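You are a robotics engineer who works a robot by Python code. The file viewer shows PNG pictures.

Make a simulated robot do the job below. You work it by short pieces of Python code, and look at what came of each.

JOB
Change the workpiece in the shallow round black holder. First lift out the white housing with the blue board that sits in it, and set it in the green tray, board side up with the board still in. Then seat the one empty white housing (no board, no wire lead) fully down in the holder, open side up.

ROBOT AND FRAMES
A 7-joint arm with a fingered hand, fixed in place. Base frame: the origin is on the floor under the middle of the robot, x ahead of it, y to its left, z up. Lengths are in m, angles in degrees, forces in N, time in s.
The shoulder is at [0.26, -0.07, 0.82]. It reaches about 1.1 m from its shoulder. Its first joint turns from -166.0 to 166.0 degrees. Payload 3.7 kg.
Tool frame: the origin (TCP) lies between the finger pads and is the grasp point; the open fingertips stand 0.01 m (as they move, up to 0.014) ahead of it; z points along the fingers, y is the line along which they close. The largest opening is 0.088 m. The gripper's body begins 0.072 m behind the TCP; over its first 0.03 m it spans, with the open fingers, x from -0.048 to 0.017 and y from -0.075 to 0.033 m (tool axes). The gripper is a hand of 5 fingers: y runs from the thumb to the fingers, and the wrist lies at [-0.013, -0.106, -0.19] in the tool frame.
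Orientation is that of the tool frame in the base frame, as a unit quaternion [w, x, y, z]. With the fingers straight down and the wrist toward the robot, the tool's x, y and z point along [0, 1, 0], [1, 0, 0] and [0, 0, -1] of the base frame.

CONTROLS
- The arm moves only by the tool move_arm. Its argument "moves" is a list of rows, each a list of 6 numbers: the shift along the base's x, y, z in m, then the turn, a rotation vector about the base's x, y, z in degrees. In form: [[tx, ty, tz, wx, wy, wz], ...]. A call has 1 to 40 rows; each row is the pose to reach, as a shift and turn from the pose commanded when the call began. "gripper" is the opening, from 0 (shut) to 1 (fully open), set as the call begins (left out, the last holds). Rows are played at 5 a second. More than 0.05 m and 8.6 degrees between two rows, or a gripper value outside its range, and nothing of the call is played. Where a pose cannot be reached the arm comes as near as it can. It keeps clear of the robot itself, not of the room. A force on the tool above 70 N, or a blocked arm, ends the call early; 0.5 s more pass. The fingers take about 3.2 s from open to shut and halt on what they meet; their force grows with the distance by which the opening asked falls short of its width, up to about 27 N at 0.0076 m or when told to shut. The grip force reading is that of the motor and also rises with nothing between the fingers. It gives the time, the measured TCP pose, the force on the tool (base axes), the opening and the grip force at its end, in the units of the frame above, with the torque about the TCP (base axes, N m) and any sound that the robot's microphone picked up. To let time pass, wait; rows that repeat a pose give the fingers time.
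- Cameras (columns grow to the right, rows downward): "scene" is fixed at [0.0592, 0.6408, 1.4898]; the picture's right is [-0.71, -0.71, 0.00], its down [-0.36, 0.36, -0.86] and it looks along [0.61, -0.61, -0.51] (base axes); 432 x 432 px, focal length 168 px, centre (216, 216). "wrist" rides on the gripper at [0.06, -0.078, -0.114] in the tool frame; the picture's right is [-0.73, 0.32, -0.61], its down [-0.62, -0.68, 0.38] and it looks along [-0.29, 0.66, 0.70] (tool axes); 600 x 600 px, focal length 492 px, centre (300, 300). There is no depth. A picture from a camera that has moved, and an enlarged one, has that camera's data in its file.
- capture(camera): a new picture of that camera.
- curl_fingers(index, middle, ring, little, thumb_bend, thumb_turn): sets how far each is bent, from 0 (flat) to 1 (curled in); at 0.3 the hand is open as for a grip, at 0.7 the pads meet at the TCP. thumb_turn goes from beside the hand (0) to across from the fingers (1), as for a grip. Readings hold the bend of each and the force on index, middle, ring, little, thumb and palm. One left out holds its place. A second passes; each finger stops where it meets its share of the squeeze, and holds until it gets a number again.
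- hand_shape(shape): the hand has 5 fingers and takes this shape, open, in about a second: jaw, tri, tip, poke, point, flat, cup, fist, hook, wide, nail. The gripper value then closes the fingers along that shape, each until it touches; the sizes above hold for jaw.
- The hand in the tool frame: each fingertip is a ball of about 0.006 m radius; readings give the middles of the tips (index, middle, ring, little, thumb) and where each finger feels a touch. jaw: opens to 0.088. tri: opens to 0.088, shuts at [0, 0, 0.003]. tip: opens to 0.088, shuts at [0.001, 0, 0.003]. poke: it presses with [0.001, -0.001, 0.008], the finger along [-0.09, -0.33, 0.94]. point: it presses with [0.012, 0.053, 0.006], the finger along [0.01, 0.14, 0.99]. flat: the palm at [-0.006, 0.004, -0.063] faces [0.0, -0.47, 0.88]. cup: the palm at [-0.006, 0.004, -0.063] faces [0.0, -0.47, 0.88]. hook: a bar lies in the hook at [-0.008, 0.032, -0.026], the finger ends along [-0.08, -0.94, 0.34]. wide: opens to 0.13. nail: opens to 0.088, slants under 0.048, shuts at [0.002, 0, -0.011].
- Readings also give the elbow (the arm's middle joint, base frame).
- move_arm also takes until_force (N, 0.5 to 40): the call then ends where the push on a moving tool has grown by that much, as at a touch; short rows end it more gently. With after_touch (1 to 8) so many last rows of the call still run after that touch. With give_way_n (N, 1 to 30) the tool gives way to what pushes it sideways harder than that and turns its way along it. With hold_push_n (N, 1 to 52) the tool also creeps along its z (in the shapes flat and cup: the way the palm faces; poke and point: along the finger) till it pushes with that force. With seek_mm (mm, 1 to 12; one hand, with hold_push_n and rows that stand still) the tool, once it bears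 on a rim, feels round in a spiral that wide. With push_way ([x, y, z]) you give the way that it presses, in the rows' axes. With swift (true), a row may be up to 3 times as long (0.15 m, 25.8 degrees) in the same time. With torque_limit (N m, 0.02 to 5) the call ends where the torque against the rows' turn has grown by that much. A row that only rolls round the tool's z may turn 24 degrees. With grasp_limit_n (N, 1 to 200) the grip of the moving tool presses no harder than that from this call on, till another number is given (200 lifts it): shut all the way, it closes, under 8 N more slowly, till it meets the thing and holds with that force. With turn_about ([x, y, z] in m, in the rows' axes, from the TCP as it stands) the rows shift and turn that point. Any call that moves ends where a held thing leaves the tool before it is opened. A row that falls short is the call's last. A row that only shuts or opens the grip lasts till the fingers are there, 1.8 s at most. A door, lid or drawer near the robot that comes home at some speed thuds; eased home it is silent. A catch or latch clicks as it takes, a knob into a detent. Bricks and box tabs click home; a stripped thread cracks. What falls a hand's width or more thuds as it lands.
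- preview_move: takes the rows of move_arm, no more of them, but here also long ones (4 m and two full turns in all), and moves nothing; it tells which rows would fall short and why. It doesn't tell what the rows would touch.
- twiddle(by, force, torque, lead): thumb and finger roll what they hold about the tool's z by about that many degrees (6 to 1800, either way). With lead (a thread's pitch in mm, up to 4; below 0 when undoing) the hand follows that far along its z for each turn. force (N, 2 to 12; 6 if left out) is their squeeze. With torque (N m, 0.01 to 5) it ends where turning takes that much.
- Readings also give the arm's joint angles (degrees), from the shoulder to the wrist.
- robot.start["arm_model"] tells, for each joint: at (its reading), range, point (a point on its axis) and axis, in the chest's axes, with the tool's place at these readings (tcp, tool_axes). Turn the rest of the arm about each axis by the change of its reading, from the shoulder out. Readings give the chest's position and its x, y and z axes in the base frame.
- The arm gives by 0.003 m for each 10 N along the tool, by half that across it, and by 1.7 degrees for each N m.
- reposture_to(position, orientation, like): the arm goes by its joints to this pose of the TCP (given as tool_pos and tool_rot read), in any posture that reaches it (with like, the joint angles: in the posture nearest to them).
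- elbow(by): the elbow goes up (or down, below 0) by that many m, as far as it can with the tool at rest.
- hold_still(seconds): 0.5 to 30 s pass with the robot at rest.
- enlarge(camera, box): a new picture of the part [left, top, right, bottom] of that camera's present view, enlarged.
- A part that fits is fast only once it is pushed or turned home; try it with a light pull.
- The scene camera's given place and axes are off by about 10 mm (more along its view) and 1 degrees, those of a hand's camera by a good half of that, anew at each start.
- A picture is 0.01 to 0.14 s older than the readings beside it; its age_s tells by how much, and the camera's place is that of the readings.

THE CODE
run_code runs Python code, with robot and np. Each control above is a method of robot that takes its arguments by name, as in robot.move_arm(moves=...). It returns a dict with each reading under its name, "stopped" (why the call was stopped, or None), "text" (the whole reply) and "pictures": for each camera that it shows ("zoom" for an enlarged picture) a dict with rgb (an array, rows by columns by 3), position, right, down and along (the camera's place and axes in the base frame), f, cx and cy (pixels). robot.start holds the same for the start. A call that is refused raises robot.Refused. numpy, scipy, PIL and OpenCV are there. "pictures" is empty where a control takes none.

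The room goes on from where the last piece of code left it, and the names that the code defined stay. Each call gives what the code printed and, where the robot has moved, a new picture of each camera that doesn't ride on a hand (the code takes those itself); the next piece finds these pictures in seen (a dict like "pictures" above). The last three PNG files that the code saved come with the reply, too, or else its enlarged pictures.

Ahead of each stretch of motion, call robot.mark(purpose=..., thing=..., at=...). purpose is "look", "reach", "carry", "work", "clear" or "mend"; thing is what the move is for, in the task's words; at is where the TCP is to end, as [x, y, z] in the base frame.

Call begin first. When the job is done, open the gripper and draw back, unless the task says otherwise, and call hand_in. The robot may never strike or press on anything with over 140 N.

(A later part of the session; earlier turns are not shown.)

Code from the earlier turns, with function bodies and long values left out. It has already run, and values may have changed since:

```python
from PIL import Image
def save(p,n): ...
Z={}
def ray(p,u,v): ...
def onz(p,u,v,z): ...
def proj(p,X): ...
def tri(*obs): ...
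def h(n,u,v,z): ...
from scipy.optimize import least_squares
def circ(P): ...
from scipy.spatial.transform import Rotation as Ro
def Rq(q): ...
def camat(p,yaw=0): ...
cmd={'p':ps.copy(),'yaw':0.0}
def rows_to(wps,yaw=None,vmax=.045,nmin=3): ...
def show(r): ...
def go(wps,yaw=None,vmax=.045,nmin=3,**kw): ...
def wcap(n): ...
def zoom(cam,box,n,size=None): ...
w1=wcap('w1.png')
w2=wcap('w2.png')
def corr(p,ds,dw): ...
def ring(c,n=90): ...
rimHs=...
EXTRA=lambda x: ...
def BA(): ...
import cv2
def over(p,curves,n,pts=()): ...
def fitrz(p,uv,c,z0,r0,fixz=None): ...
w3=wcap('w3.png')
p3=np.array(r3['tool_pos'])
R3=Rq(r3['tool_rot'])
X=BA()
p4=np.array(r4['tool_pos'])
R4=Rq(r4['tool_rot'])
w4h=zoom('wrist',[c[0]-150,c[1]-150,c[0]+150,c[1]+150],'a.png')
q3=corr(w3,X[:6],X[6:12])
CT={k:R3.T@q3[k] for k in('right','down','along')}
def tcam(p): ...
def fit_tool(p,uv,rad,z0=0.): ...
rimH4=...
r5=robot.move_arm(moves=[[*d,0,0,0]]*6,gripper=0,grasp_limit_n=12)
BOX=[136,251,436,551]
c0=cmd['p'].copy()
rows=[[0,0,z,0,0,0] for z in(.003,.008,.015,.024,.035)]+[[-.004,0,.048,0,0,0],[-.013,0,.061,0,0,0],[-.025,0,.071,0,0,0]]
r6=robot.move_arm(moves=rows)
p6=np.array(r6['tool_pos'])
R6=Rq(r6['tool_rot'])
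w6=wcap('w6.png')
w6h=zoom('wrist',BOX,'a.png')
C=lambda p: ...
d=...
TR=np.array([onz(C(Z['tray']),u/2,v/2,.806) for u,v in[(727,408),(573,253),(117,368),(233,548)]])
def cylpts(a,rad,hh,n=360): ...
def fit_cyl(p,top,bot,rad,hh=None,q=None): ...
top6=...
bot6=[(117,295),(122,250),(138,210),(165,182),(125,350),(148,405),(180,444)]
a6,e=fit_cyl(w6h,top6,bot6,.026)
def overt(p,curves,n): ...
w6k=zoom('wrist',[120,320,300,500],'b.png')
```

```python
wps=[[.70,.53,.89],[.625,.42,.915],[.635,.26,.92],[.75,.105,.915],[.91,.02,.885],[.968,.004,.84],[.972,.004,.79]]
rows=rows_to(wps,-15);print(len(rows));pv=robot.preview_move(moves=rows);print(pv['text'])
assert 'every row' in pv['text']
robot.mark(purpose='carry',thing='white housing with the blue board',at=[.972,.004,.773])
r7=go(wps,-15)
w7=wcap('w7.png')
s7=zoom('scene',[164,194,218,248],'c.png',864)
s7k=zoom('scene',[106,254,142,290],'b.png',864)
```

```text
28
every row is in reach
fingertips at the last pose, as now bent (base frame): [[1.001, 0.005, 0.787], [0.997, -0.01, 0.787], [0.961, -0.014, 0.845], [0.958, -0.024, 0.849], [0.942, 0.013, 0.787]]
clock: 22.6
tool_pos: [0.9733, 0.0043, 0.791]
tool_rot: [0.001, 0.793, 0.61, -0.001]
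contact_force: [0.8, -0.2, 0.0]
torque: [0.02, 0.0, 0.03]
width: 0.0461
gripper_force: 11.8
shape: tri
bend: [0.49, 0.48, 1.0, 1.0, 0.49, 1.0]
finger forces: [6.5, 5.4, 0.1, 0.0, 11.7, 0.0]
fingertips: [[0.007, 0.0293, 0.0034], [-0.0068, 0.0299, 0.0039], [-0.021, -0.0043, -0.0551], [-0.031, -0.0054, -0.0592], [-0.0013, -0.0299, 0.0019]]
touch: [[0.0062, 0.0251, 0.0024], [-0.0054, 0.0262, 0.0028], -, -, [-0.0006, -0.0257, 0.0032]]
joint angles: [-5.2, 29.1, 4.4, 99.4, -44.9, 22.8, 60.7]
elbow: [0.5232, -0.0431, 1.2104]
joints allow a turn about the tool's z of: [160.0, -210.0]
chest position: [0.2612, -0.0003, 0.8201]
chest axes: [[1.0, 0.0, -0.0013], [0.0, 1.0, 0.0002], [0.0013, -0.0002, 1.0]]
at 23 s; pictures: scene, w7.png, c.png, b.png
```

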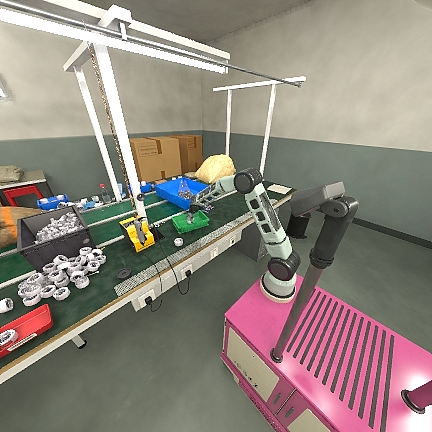

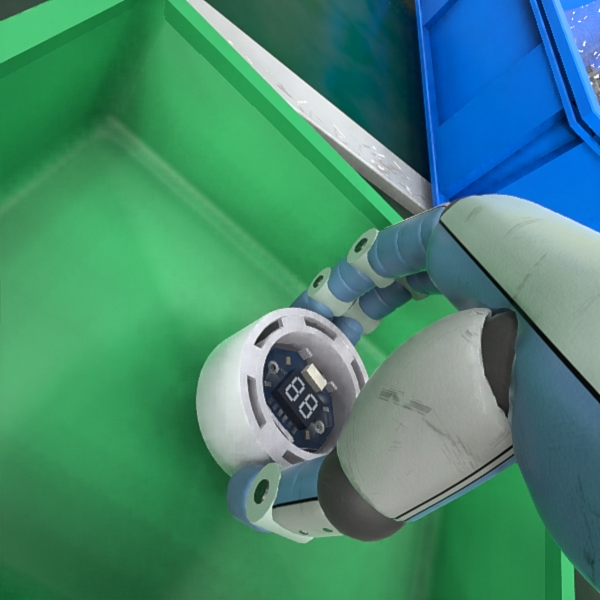

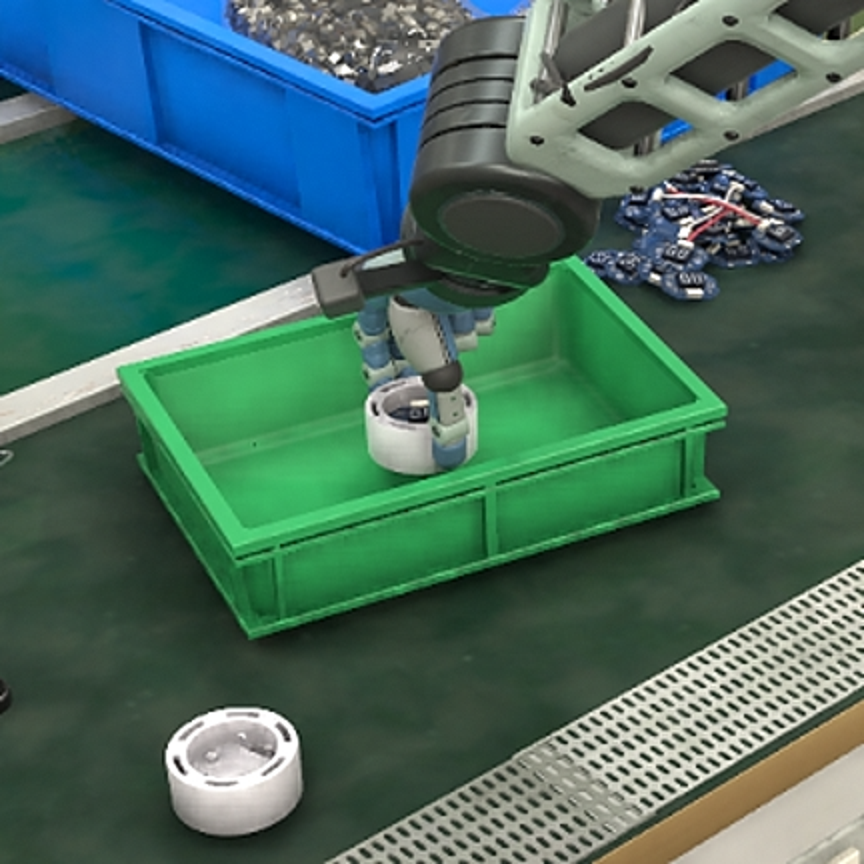

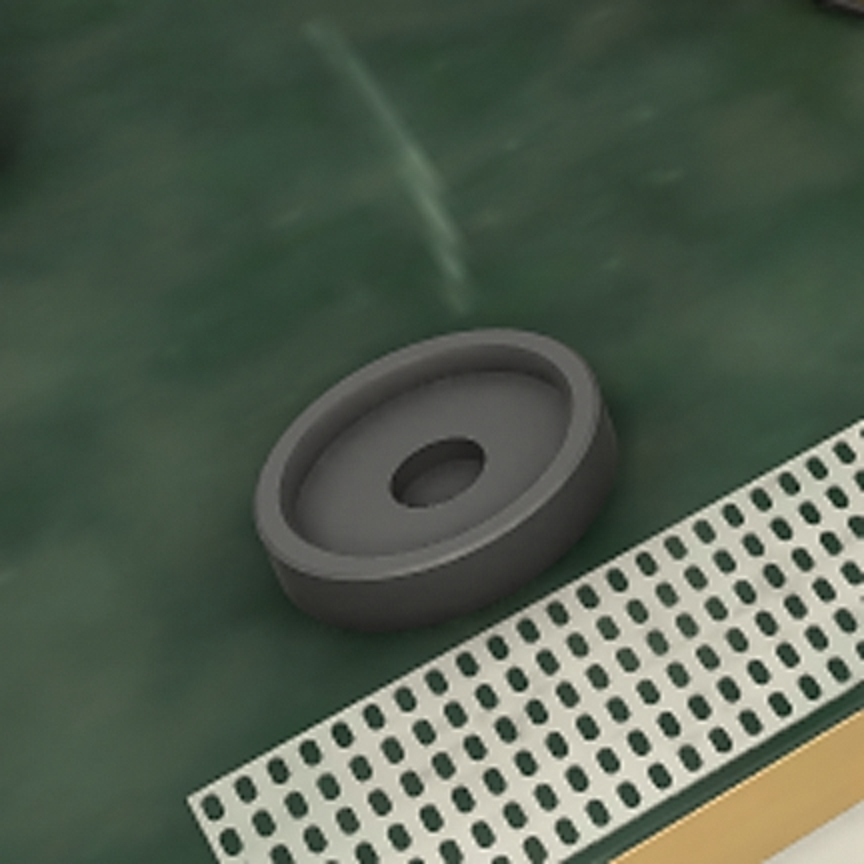

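```python
robot.mark(purpose='carry',thing='white housing with the blue board',at=[.972,.004,.773])
r8=robot.move_arm(moves=[[0,0,-z,0,0,0] for z in np.r_[.004,.008,np.arange(.011,.032,.002)]],until_force=2.5);print(r8['text'])
cmd['p']=np.array(r8['tool_pos'])
w8h=zoom('wrist',BOX,'a.png')
s8=zoom('scene',[174,204,210,240],'c.png',864)
```

```text
clock: 24.7
tool_pos: [0.9719, 0.0047, 0.7738]
tool_rot: [0.001, 0.793, 0.61, -0.001]
contact_force: [-0.4, 0.6, -0.4]
torque: [0.01, -0.02, 0.0]
width: 0.0461
gripper_force: 12.2
shape: tri
bend: [0.49, 0.48, 1.0, 1.0, 0.5, 1.0]
finger forces: [6.6, 5.3, 0.0, 0.0, 11.6, 0.0]
fingertips: [[0.0067, 0.0302, 0.0036], [-0.0068, 0.0299, 0.0039], [-0.021, -0.0043, -0.0551], [-0.031, -0.0054, -0.0592], [-0.0013, -0.0299, 0.0019]]
touch: [[0.0058, 0.026, 0.0034], [-0.0069, 0.0262, 0.0041], -, -, [0.0, -0.0261, 0.0021]]
joint angles: [-6.8, 30.1, 2.2, 100.3, -46.4, 20.9, 63.0]
elbow: [0.5289, -0.0377, 1.2024]
joints allow a turn about the tool's z of: [160.0, -210.0]
chest position: [0.2611, -0.0003, 0.8201]
chest axes: [[1.0, 0.0, -0.0013], [0.0, 1.0, 0.0002], [0.0013, -0.0002, 1.0]]
stopped in row 8: the force on the tool changed by as much as was asked; the commanded pose now lies on the row's line, as far along as the tool got
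at 25 s; pictures: scene, a.png, c.png
```

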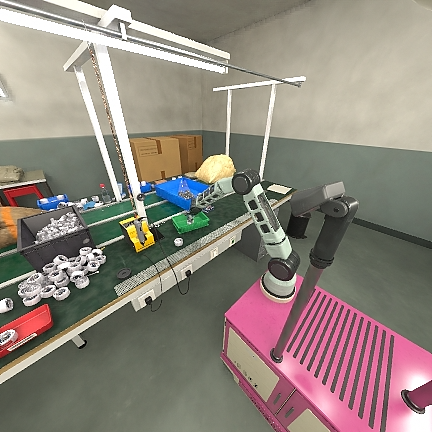

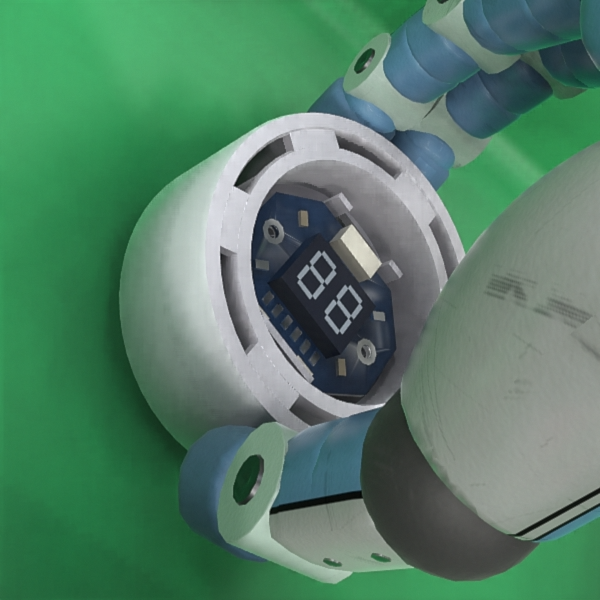

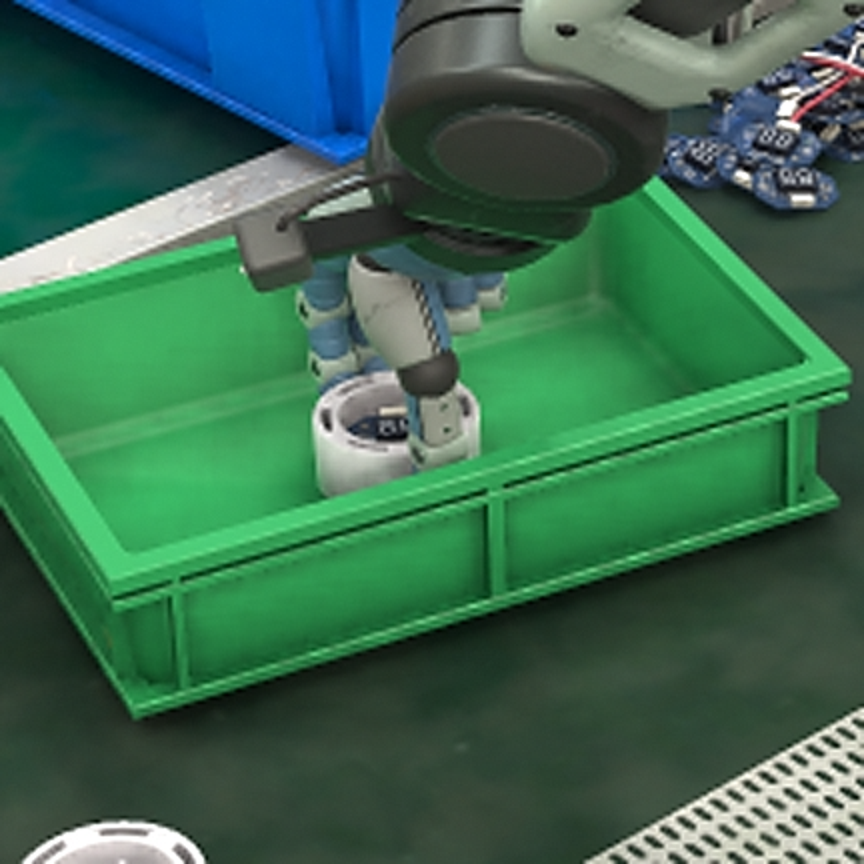

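```python
robot.mark(purpose='clear',thing='white housing with the blue board',at=[.972,.004,.773])
r9=robot.move_arm(moves=[[0,0,-.0005,0,0,0]]*3,gripper=.78);cmd['p']=cmd['p']+[0,0,-.0005];show(r9)
assert r9['width']>.062
robot.mark(purpose='reach',thing='empty white housing',at=[.840,.198,.773])
r10=go([[.971,.006,.815],[.945,.06,.86],[.87,.165,.86],[.841,.196,.825],[.840,.198,.80]],15,vmax=.04)
p10=np.array(r10['tool_pos']);R10=Rq(r10['tool_rot'])
w10=wcap('w10.png')
w10h=zoom('wrist',[119,277,379,537],'a.png')
s10=zoom('scene',[150,195,222,267],'c.png',864)
```

```text
{'stopped': None, 'clock': 26.4, 'tool_pos': [0.9723, 0.0041, 0.7722], 'tool_rot': [0.001, 0.793, 0.61, -0.001], 'contact_force': [-0.2, 0.5, -0.3], 'torque': [0.02, 0.01, 0.01], 'width': 0.0685, 'gripper_force': 0.1, 'finger forces': [0.0, 0.0, 0.1, 0.0, 0.1, 0.1], 'fingertips': [[0.0066, 0.0391, 0.003], [-0.0066, 0.0403, 0.003], [-0.0215, -0.0057, -0.0469], [-0.0315, -0.0063, -0.0525], [-0.0002, -0.041, 0.0028]], 'joint angles': [-6.8, 30.2, 2.1, 100.4, -46.5, 20.7, 63.1], 'elbow': [0.5256, -0.0366, 1.2023]}
clock: 29.2
tool_pos: [0.8418, 0.1993, 0.7999]
tool_rot: [-0.001, 0.61, 0.793, -0.002]
contact_force: [0.1, -0.2, 0.3]
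torque: [0.02, -0.02, 0.0]
width: 0.0685
gripper_force: 0.1
shape: tri
bend: [0.39, 0.39, 0.95, 0.96, 0.39, 0.98]
finger forces: [0.0, 0.0, 0.0, 0.1, 0.0, 0.1]
fingertips: [[0.0066, 0.0391, 0.003], [-0.0066, 0.0403, 0.003], [-0.0215, -0.0057, -0.0469], [-0.0295, -0.0063, -0.0521], [-0.0002, -0.041, 0.0028]]
joint angles: [-13.8, 21.0, 14.4, 112.5, -49.0, 15.5, 54.7]
elbow: [0.457, -0.0099, 1.2416]
joints allow a turn about the tool's z of: [190.0, -220.0]
chest position: [0.261, -0.0001, 0.8202]
chest axes: [[1.0, 0.0001, -0.0012], [-0.0001, 1.0, -0.0001], [0.0012, 0.0001, 1.0]]
at 29 s; pictures: scene, w10.png, a.png, c.png
```

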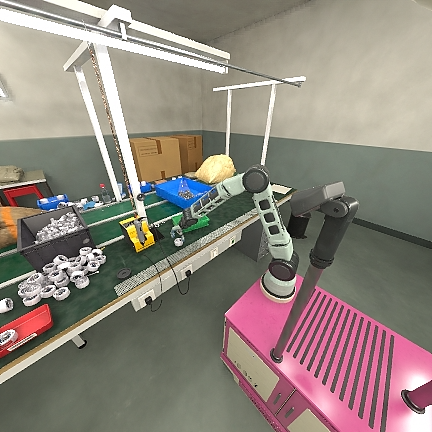

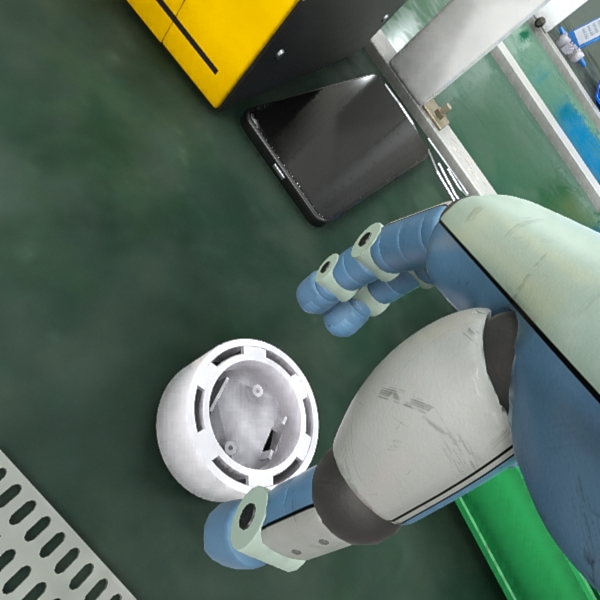

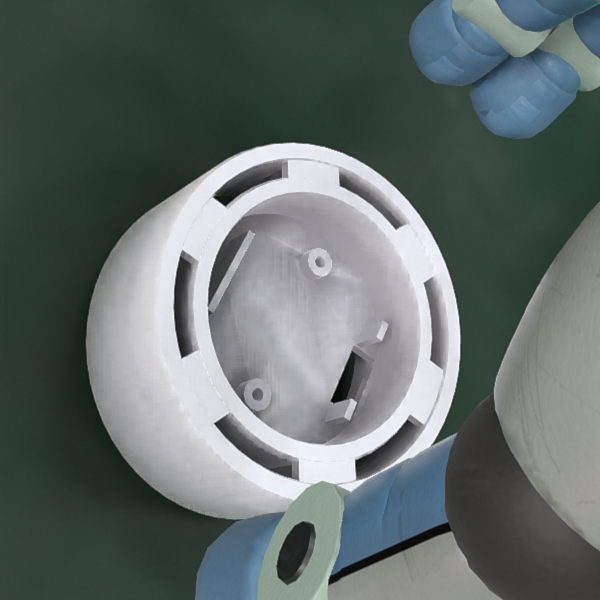

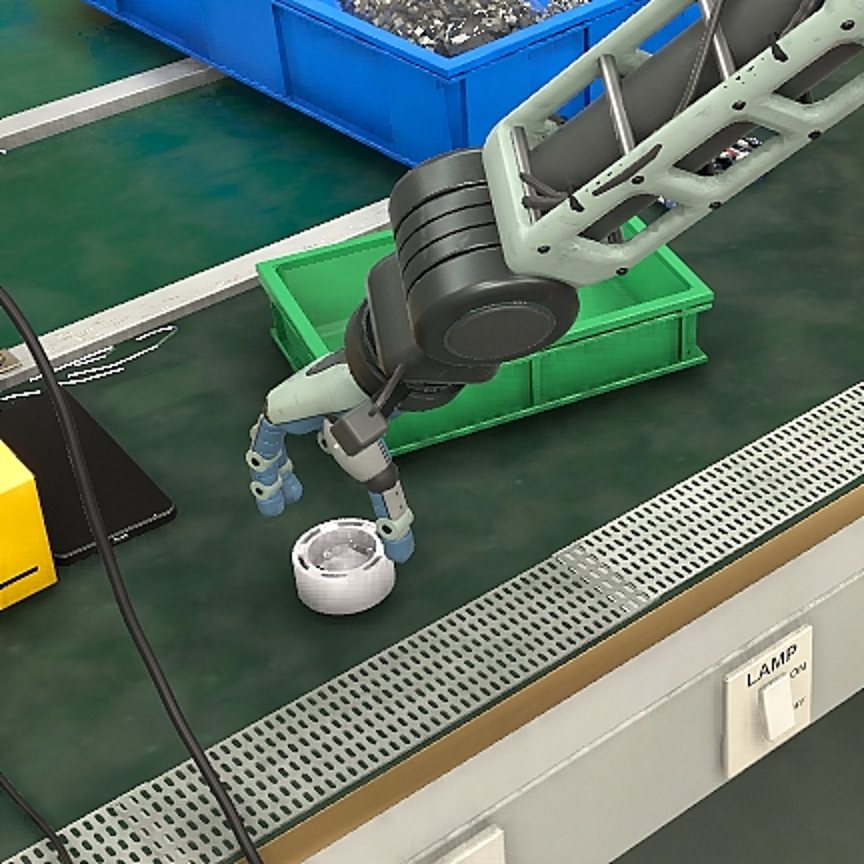

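```python
top10=[(156,300),(163,245),(188,190),(232,155),(290,142),(350,156),(405,195),(445,258),(461,335),(450,405),(420,455),(365,486),(280,493),(215,450),(172,380)]
bot10=[(86,340),(92,295),(112,250),(95,400),(125,460),(170,500),(230,519)]
e10=fit_tool(w10h,top10,X[13],.02);print(e10,p10+R10@e10[0])
b10=fit_tool(w10h,bot10,X[13],.045);print(b10,p10+R10@b10[0])
overt(w10h,[ring([*e10[0],X[13]]),ring([*b10[0],X[13]])],'a.png')
```

```text
(array([-0.0013,  0.0032,  0.0248]), np.float64(0.0008633406255435828)) [0.8452 0.1988 0.775 ]
(array([-0.0014,  0.0025,  0.0476]), np.float64(7.942956194672071e-05)) [0.8444 0.1985 0.7523]
at 29 s; pictures: a.png
```

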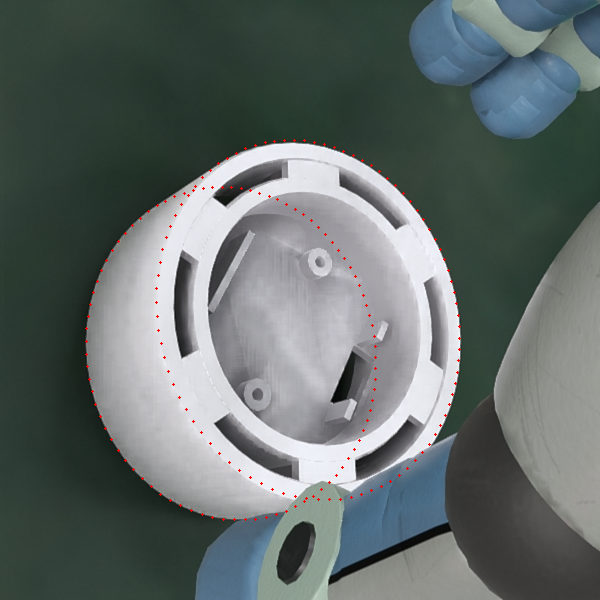

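```python
d=R10@np.array([-.001,.001,.0283]);tgt=cmd['p']+d
robot.mark(purpose='reach',thing='empty white housing',at=(p10+d).tolist())
r11=go([[tgt[0],tgt[1],.788],tgt],15,vmax=.007,until_force=3)
assert r11['stopped'] is None
w11h=zoom('wrist',BOX,'b.png')
r12=robot.move_arm(moves=[[0,0,0,0,0,0]]*5,gripper=0,grasp_limit_n=12);print(r12['text'])
w12h=zoom('wrist',BOX,'a.png')
s12=zoom('scene',[160,224,196,260],'c.png',864)
```

```text
clock: 30.9
tool_pos: [0.8415, 0.1958, 0.7699]
tool_rot: [0.001, 0.611, 0.792, -0.002]
contact_force: [-0.8, 0.5, 0.8]
torque: [0.05, -0.04, 0.0]
width: 0.0685
gripper_force: 0.3
shape: tri
bend: [0.39, 0.39, 0.95, 0.96, 0.39, 0.98]
finger forces: [0.0, 0.0, 0.0, 0.1, 0.1, 0.0]
fingertips: [[0.0066, 0.0391, 0.003], [-0.0066, 0.0403, 0.003], [-0.0215, -0.0057, -0.0469], [-0.0295, -0.0063, -0.0521], [-0.0002, -0.041, 0.0028]]
joint angles: [-19.2, 22.9, 7.5, 114.0, -54.2, 11.4, 61.0]
elbow: [0.4665, 0.0068, 1.2326]
joints allow a turn about the tool's z of: [200.0, -220.0]
chest position: [0.2611, -0.0001, 0.8202]
chest axes: [[1.0, 0.0, -0.0012], [0.0, 1.0, -0.0001], [0.0012, 0.0001, 1.0]]
clock: 33.3
tool_pos: [0.841, 0.196, 0.7697]
tool_rot: [0.0, 0.61, 0.792, -0.002]
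contact_force: [-0.8, 0.1, 0.2]
mean force: [0.09, 0.11, -0.11]
torque: [-0.01, -0.02, 0.0]
width: 0.0453
gripper_force: 12.0
shape: tri
bend: [0.49, 0.5, 1.0, 1.0, 0.5, 1.0]
finger forces: [6.3, 5.5, 0.2, 0.1, 11.7, 0.0]
fingertips: [[0.0079, 0.0292, 0.0028], [-0.008, 0.0294, 0.0032], [-0.0208, -0.005, -0.0541], [-0.0294, -0.0057, -0.0586], [-0.0004, -0.0301, 0.0021]]
touch: [[0.0068, 0.0253, 0.0031], [-0.006, 0.0255, 0.0032], -, -, [0.0009, -0.027, 0.0027]]
joint angles: [-19.4, 22.8, 7.3, 114.1, -54.4, 11.3, 61.2]
elbow: [0.4667, 0.0061, 1.2326]
joints allow a turn about the tool's z of: [200.0, -220.0]
chest position: [0.2611, -0.0001, 0.8202]
chest axes: [[1.0, 0.0, -0.0012], [0.0, 1.0, -0.0001], [0.0012, 0.0001, 1.0]]
at 33 s; pictures: scene, b.png, a.png, c.png
```

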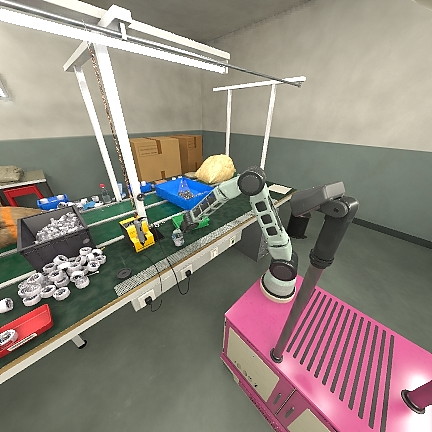

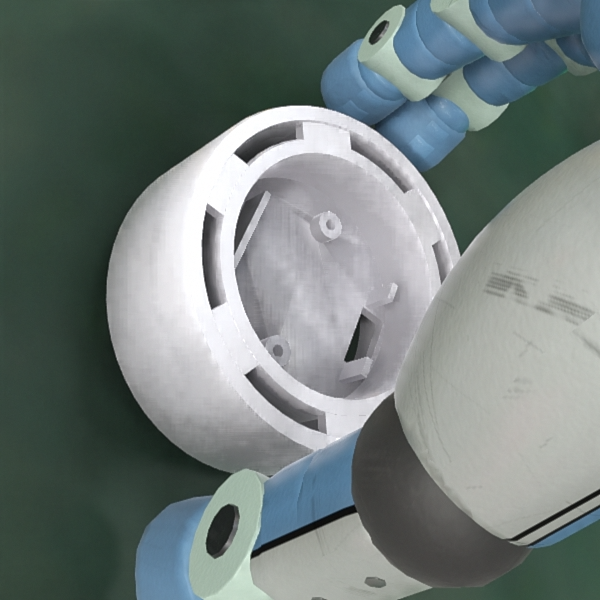

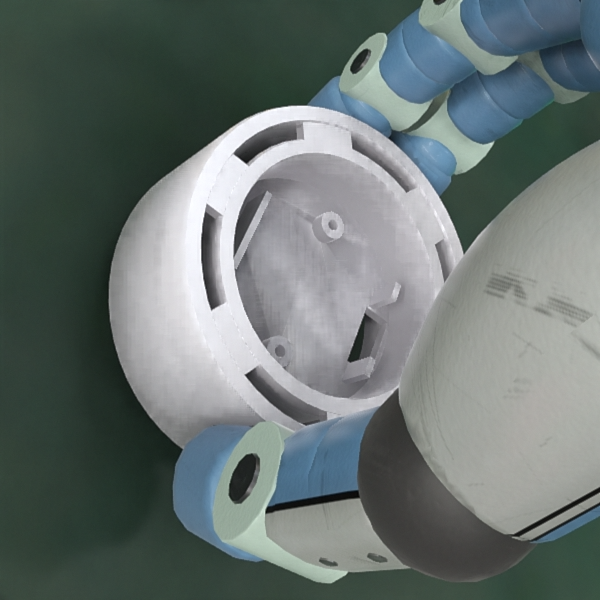

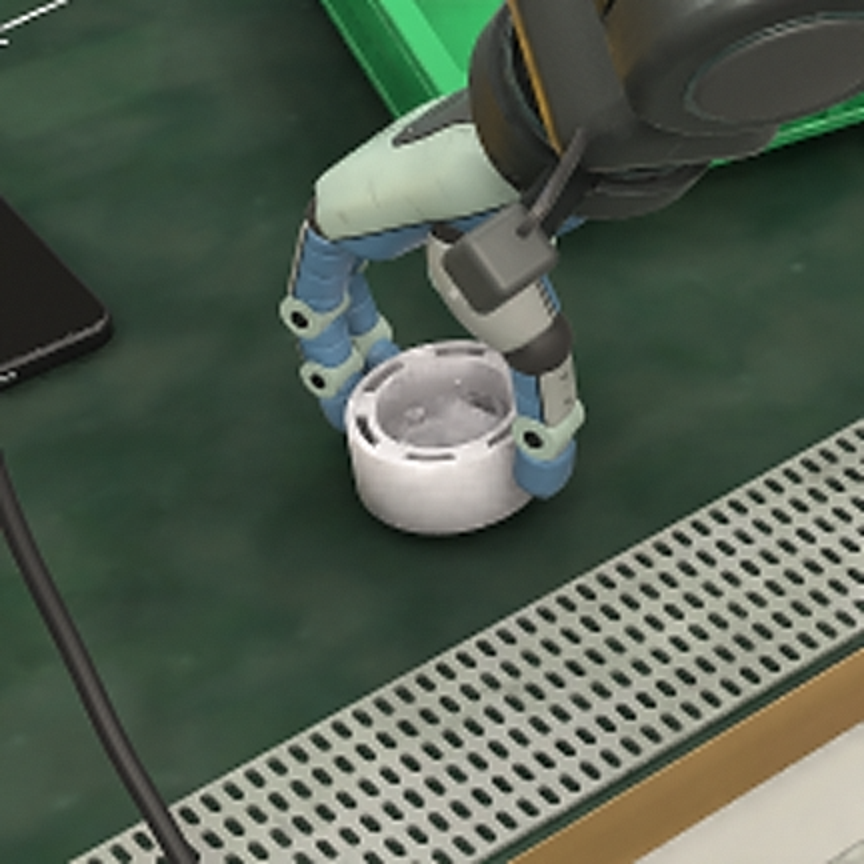

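```python
top12=[(185,245),(191,190),(213,145),(250,116),(295,105),(345,115),(395,148),(435,195),(460,250),(198,320),(228,382),(262,418)]
bot12=[(109,290),(114,245),(132,203),(160,178),(117,345),(142,402),(178,445)]
a12,e=fit_cyl(w12h,top12,bot12,X[13]);print(a12,np.degrees(a12[3:5]),e)
inn=[(278,500),(290,455),(340,403),(410,362),(480,345),(540,356),(570,395),(560,455),(500,510),(420,547),(345,557),(295,538)]
out=[(253,510),(270,455),(330,392),(410,345),(490,328),(560,343),(598,385)]
K,e=circ([onz(C(s7k),u/2,v/2,.7665) for u,v in inn]);print('scene inner',K,e)
print('scene outer',circ([onz(C(s7k),u/2,v/2,.7665) for u,v in out]))
print('scene first housing',circ([onz(C(Z['holder']),u,v,.781) for u,v in rimHs]))
inn6=[(141,270),(150,200),(185,138),(240,97),(300,84),(148,340),(180,412),(235,470),(290,497),(340,504)]
k6=fit_tool(w6k,inn6,K[2],.08);print(k6,p6+R6@k6[0])
wps=[[.832,.197,.82],[.745,.19,.885],[.638,.27,.915],[.625,.42,.915],[.70,.53,.89],[.80,.546,.845],[.827,.5455,.796]]
rows=rows_to(wps,15);print(len(rows));pv=robot.preview_move(moves=rows);print(pv['text'])
assert 'every row' in pv['text']
robot.mark(purpose='carry',thing='empty white housing',at=[.827,.5455,.777])
r13=go(wps,15);p13=np.array(r13['tool_pos']);R13=Rq(r13['tool_rot'])
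w13=wcap('w13.png')
BOX2=[110,240,410,540]
w13h=zoom('wrist',BOX2,'a.png')
s13=zoom('scene',[106,254,142,290],'c.png',864)
s13t=zoom('scene',[174,204,210,240],'b.png',864)
```

```text
[ 0.0017  0.0018 -0.0062  0.0243 -0.0069  0.0214] [ 1.3895 -0.3962] 0.00042600108699107284
scene inner [0.8266 0.5445 0.0285] 0.0008535618016533818
scene outer (array([0.8258, 0.5443, 0.0338]), np.float64(0.0006493657244919307))
scene first housing (array([0.8252, 0.5444, 0.0264]), np.float64(0.0004130700137570213))
(array([-0.0081,  0.0254,  0.0797]), np.float64(0.0003472748991421304)) [0.8263 0.5458 0.768 ]
23
every row is in reach
fingertips at the last pose, as now bent (base frame): [[0.853, 0.56, 0.793], [0.856, 0.545, 0.793], [0.827, 0.524, 0.85], [0.828, 0.515, 0.855], [0.797, 0.538, 0.794]]
clock: 39.1
tool_pos: [0.8257, 0.544, 0.7953]
tool_rot: [0.001, 0.607, 0.795, 0.001]
contact_force: [-1.1, -0.2, 0.4]
torque: [0.0, 0.0, -0.04]
width: 0.0451
gripper_force: 11.6
shape: tri
bend: [0.49, 0.5, 1.0, 1.0, 0.49, 1.0]
finger forces: [6.4, 4.8, 0.1, 0.1, 11.2, 0.0]
fingertips: [[0.0079, 0.0292, 0.0028], [-0.0079, 0.0276, 0.0038], [-0.0211, -0.003, -0.055], [-0.0304, -0.0046, -0.0592], [-0.0009, -0.0299, 0.0036]]
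touch: [[0.0074, 0.0252, 0.0025], [-0.0065, 0.0252, 0.0043], -, -, [0.0003, -0.0268, 0.0031]]
joint angles: [-32.5, 47.0, 33.4, 73.0, -64.9, 49.6, 73.3]
elbow: [0.5565, 0.1439, 1.1124]
joints allow a turn about the tool's z of: [70.0, -130.0]
chest position: [0.2611, 0.0004, 0.8202]
chest axes: [[1.0, 0.0, -0.0012], [0.0, 1.0, -0.0007], [0.0012, 0.0007, 1.0]]
at 39 s; pictures: scene, a.png, c.png, b.png
```

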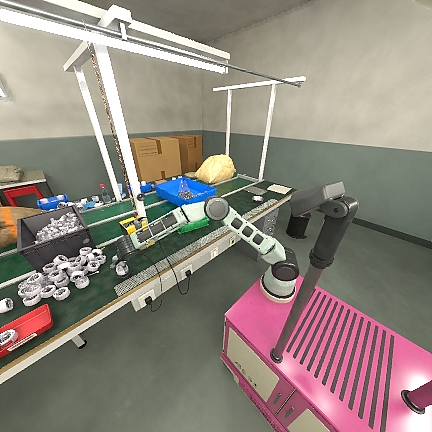

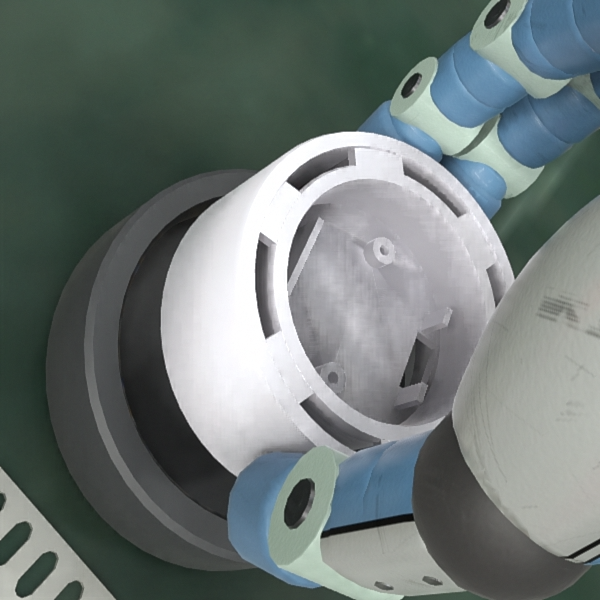

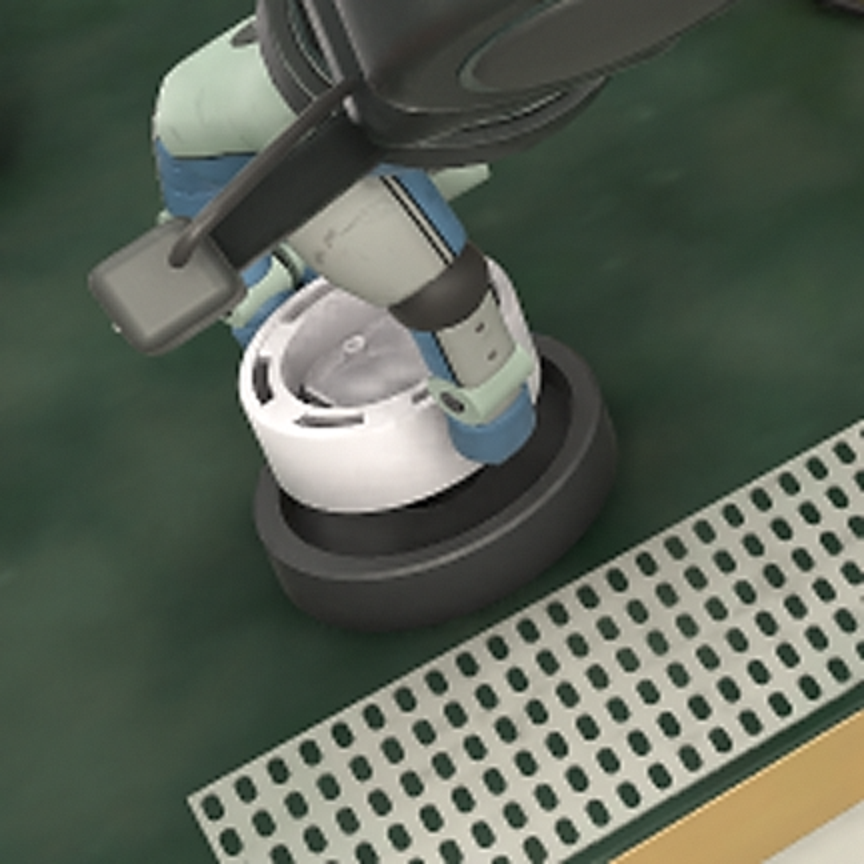

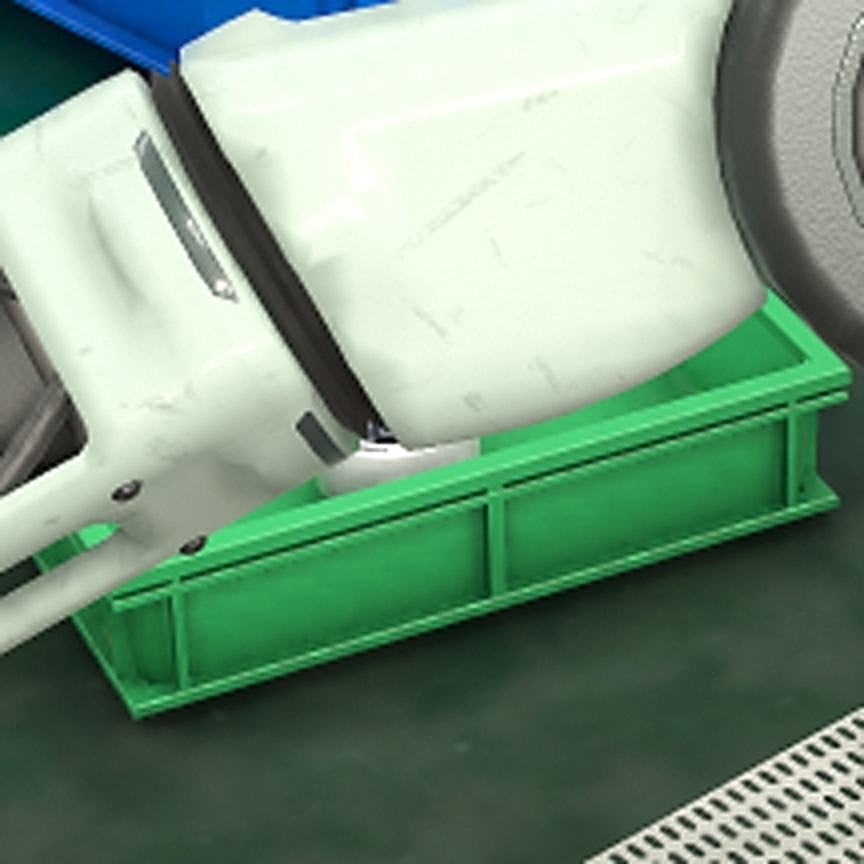

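```python
from scipy.ndimage import map_coordinates, gaussian_filter
def snap(p,q,c,rad,ok,w=4):
    g=gaussian_filter(p['rgb'].astype(float).mean(2),1.0);uv=proj(q,ring([*c,rad],180));t=np.roll(uv,-1,0)-np.roll(uv,1,0);t/=np.linalg.norm(t,axis=1)[:,None];n=np.stack([t[:,1],-t[:,0]],1)
    s=np.arange(-w,w+.01,.25);o=[]
    for a,b in zip(uv,n):
        if not ok(*a):continue
        v=map_coordinates(g,[a[1]+s*b[1],a[0]+s*b[0]],order=3);i=np.argmax(np.abs(np.gradient(v)))
        if 0<i<len(s)-1:o.append(a+s[i]*b)
    return o
bot13=[(161,320),(166,275),(184,235),(212,207),(169,375),(194,430),(232,474)]
inn13=[(119,350),(125,295),(150,245),(190,210),(130,410),(160,468),(205,510)]
b=fit_tool(w13h,bot13,X[13],.017);k=fit_tool(w13h,inn13,K[2],.028);print(b,k)
ub=snap(w13h,tcam(w13h),b[0],X[13],lambda u,v:u<205 or(u<228 and v>400));uk=snap(w13h,tcam(w13h),k[0],K[2],lambda u,v:u<205 or (u<222 and v>400))
b=fit_tool(w13h,ub,X[13],.017);print('housing bottom',b)
for rr in(.028,.0285,.029):print(rr,fit_tool(w13h,uk,rr,.028))
for z in(.026,.027,.028,.029):print(z,circ([onz(tcam(w13h),u,v,z) for u,v in uk]))
for z in(.016,.017,.018):print(z,circ([onz(tcam(w13h),u,v,z) for u,v in ub]))
k=fit_tool(w13h,uk,K[2],.028)
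overt(w13h,[ring([*b[0],X[13]]),ring([*k[0],K[2]])],'a.png')
```

```text
(array([-0.    ,  0.0028,  0.0195]), np.float64(0.00019443389433479105)) (array([-0.0006,  0.002 ,  0.0295]), np.float64(0.0001428323661529264))
housing bottom (array([0.0004, 0.0023, 0.0185]), np.float64(4.747478594960275e-05))
0.028 (array([0.0008, 0.0006, 0.0266]), np.float64(0.00024296676261162733))
0.0285 (array([-0.0003,  0.0019,  0.0291]), np.float64(0.0002473054584675033))
0.029 (array([-0.0013,  0.0033,  0.0316]), np.float64(0.0002516441506628317))
0.026 (array([0.001 , 0.0003, 0.0279]), np.float64(0.00024236736552845847))
0.027 (array([0.0006, 0.0008, 0.0281]), np.float64(0.00024408970766980065))
0.028 (array([0.0002, 0.0014, 0.0283]), np.float64(0.0002458120498150321))
0.029 (array([-0.0002,  0.0019,  0.0285]), np.float64(0.0002475343878475707))
0.016 (array([0.0015, 0.0009, 0.0257]), np.float64(4.648382507753748e-05))
0.017 (array([0.0011, 0.0014, 0.0259]), np.float64(4.683942447327241e-05))
0.018 (array([0.0006, 0.002 , 0.0261]), np.float64(4.719502387043675e-05))
at 39 s; pictures: a.png
```

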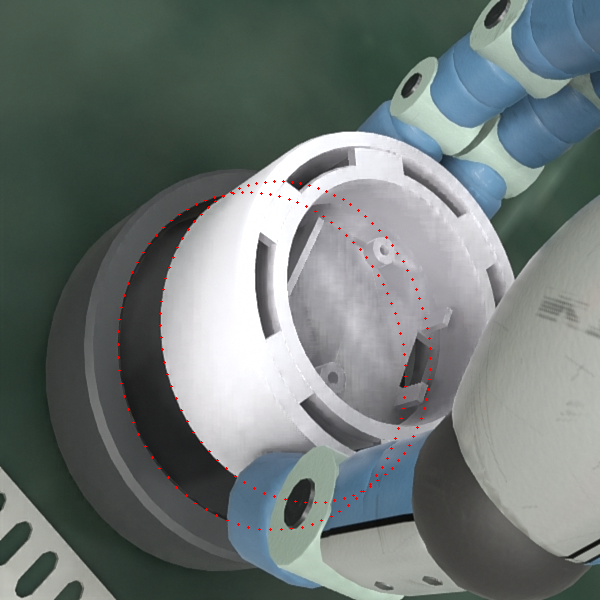

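```python
robot.mark(purpose='carry',thing='empty white housing',at=[.826,.544,.777])
r14=robot.move_arm(moves=[[-.0005,-.0008,-z,0,0,0] for z in np.r_[.003,.006,np.arange(.008,.027,.002)]],until_force=5);print(r14['text'])
cmd['p']=np.array([cmd['p'][0]-.0005,cmd['p'][1]-.0008,r14['tool_pos'][2]])
w14h=zoom('wrist',BOX,'a.png')
s14=zoom('scene',[106,254,142,290],'c.png',864)
```

```text
clock: 41.7
tool_pos: [0.827, 0.5444, 0.7796]
tool_rot: [0.0, 0.608, 0.794, 0.001]
contact_force: [0.8, -1.6, 2.9]
torque: [0.02, 0.02, -0.04]
width: 0.0446
gripper_force: 11.8
shape: tri
bend: [0.49, 0.49, 1.0, 1.0, 0.51, 1.0]
finger forces: [7.1, 5.3, 0.1, 0.1, 11.2, 0.0]
fingertips: [[0.0079, 0.0292, 0.0028], [-0.0079, 0.0276, 0.0038], [-0.0211, -0.003, -0.055], [-0.0304, -0.0046, -0.0592], [0.0012, -0.0304, 0.0024]]
touch: [[0.0071, 0.0259, 0.0042], [-0.0064, 0.0246, 0.0041], -, -, [0.0014, -0.026, 0.003]]
joint angles: [-32.7, 47.8, 32.7, 73.8, -65.8, 48.4, 74.8]
elbow: [0.557, 0.1498, 1.1061]
joints allow a turn about the tool's z of: [80.0, -130.0]
chest position: [0.2611, 0.0003, 0.8202]
chest axes: [[1.0, 0.0, -0.0012], [0.0, 1.0, -0.0006], [0.0012, 0.0006, 1.0]]
stopped in row 10: the force on the tool changed by as much as was asked; the commanded pose now lies on the row's line, as far along as the tool got
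at 42 s; pictures: scene, a.png, c.png
```

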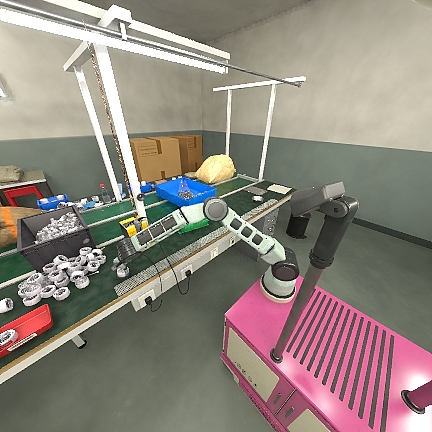

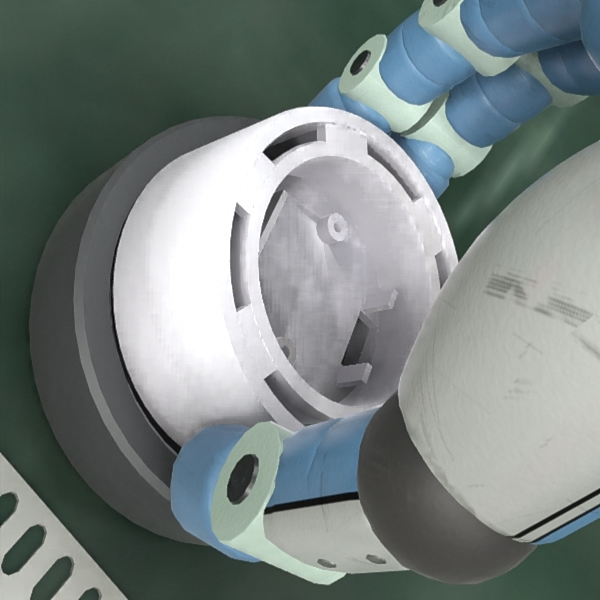

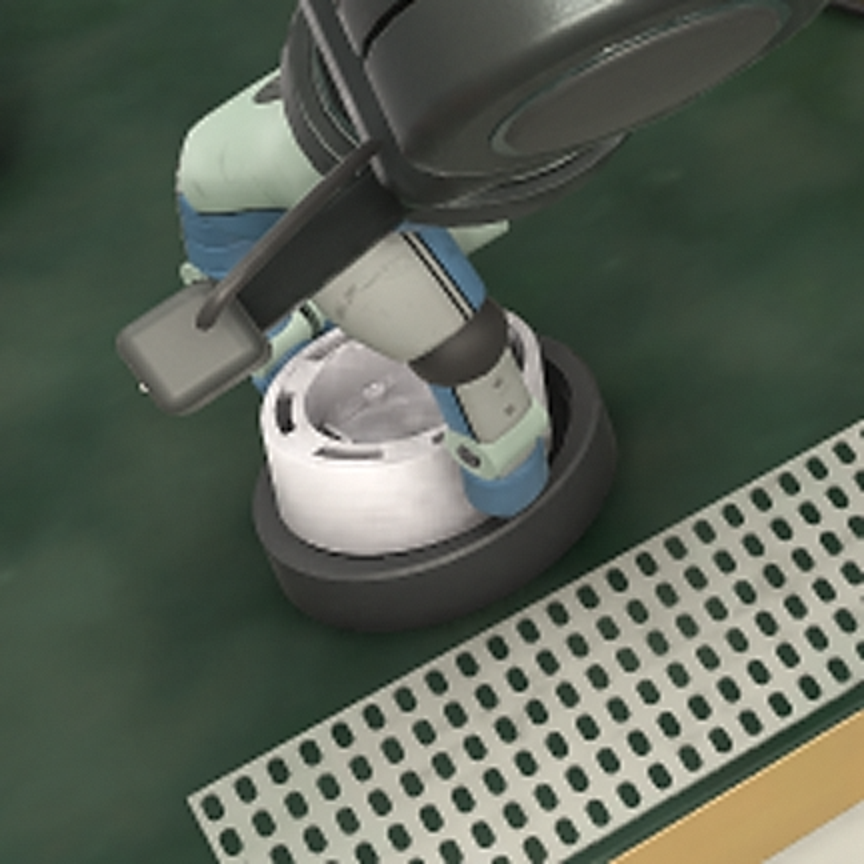

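```python
top14=[(217,240),(222,190),(240,148),(272,117),(310,106),(355,116),(400,150),(435,198),(456,255),(228,315),(255,385),(285,420)]
bot14=[(113,290),(118,245),(135,203),(163,170),(121,345),(146,402),(180,445)]
inn14=[(111,290),(116,245),(119,355),(140,405),(174,451)]
a14,e=fit_cyl(w14h,top14,bot14,X[13],hh=.0228);print(a14,np.degrees(a14[3:5]),e)
B=cylpts(a14,X[13],a14[5],8);print(B,B.mean(0))
top14k=[(83,290),(92,230),(115,185),(150,147),(200,120),(90,360),(112,415),(145,458),(170,478)]
print(fit_tool(w14h,top14k,.0328,.013))
print([circ([onz(tcam(w14h),u,v,z) for u,v in inn14]) for z in(.0133,)])
top13k=[(93,355),(100,290),(125,232),(165,192),(215,172),(102,420),(130,478),(175,523),(225,548)]
k13=circ([onz(tcam(w13h),u,v,.029) for u,v in top13k]);print(k13)
k14=fit_tool(w14h,top14k,k13[0][2],.013);print(k14)
overt(w14h,[cylpts(a14,X[13],0,90),cylpts(a14,X[13],a14[5],90),ring([*k14[0],K[2]])],'a.png')
z=zoom('wrist',[160,300,300,440],'b.png')
```

```text
[-0.0006  0.0027 -0.0063  0.0506  0.1292  0.0229] [2.8994 7.4025] 0.0002764289537358147
[[ 0.0283  0.0017  0.0131]
 [ 0.0207  0.0201  0.015 ]
 [ 0.0024  0.0277  0.0178]
 [-0.016   0.02    0.0198]
 [-0.0236  0.0015  0.0198]
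 [-0.0161 -0.017   0.0179]
 [ 0.0022 -0.0246  0.0152]
 [ 0.0206 -0.0168  0.0132]] [0.0023 0.0016 0.0165]
(array([-0.0011,  0.0041,  0.0176]), np.float64(0.0004168058309425432))
[(array([-0.0006,  0.0025,  0.0292]), np.float64(6.0094062697770706e-05))]
(array([-0.0001,  0.002 ,  0.0327]), np.float64(0.00032820844922388376))
(array([-0.0008,  0.0038,  0.017 ]), np.float64(0.0004150511216823513))
at 42 s; pictures: a.png, b.png
```

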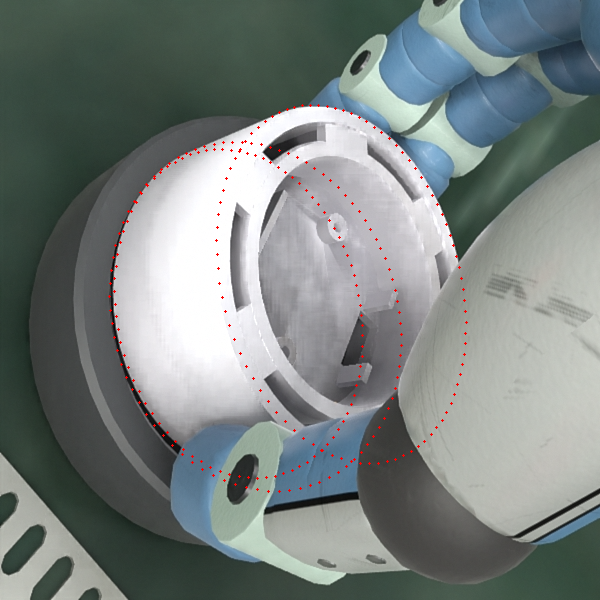

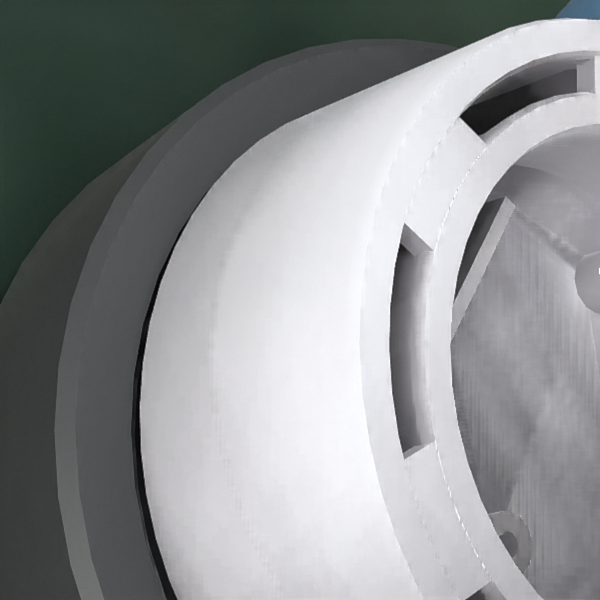

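```python
R14=Rq(r14['tool_rot']);s=R14@np.array([-.0025,0,0]);s[2]=0
robot.mark(purpose='mend',thing='empty white housing',at=[.8275,.542,.777])
rows=[[*(s*.5)[:2],.0005,0,0,0],[*s[:2],.0005,0,0,0]]+[[*s[:2],-z,0,0,0] for z in(0,.001,.002,.003,.004,.005,.006)]
r15=robot.move_arm(moves=rows,until_force=6);print(r15['text'])
cmd['p']=np.array([cmd['p'][0]+s[0],cmd['p'][1]+s[1],r15['tool_pos'][2]])
w15h=zoom('wrist',BOX,'a.png')
s15=zoom('scene',[106,254,142,290],'c.png',864)
```

```text
clock: 44.1
tool_pos: [0.827, 0.5418, 0.7785]
tool_rot: [0.004, 0.607, 0.795, 0.003]
contact_force: [-0.3, -0.5, 1.9]
torque: [0.0, -0.02, 0.01]
width: 0.0451
gripper_force: 12.1
shape: tri
bend: [0.49, 0.5, 1.0, 1.0, 0.49, 1.0]
finger forces: [6.1, 7.9, 0.0, 0.0, 11.4, 0.1]
fingertips: [[0.0079, 0.0292, 0.0028], [-0.0067, 0.0286, 0.0027], [-0.0211, -0.003, -0.055], [-0.0304, -0.0046, -0.0592], [0.0003, -0.031, 0.0024]]
touch: [[0.0077, 0.025, 0.0042], [-0.0053, 0.0257, 0.0041], -, -, [0.0017, -0.0272, 0.0034]]
joint angles: [-32.8, 47.6, 32.2, 74.4, -66.3, 47.7, 75.4]
elbow: [0.5588, 0.1476, 1.1083]
joints allow a turn about the tool's z of: [80.0, -130.0]
chest position: [0.2611, 0.0003, 0.8202]
chest axes: [[1.0, 0.0, -0.0012], [0.0, 1.0, -0.0007], [0.0012, 0.0007, 1.0]]
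stopped in row 9: the force on the tool changed by as much as was asked; the commanded pose now lies on the row's line, as far along as the tool got
at 44 s; pictures: scene, a.png, c.png
```

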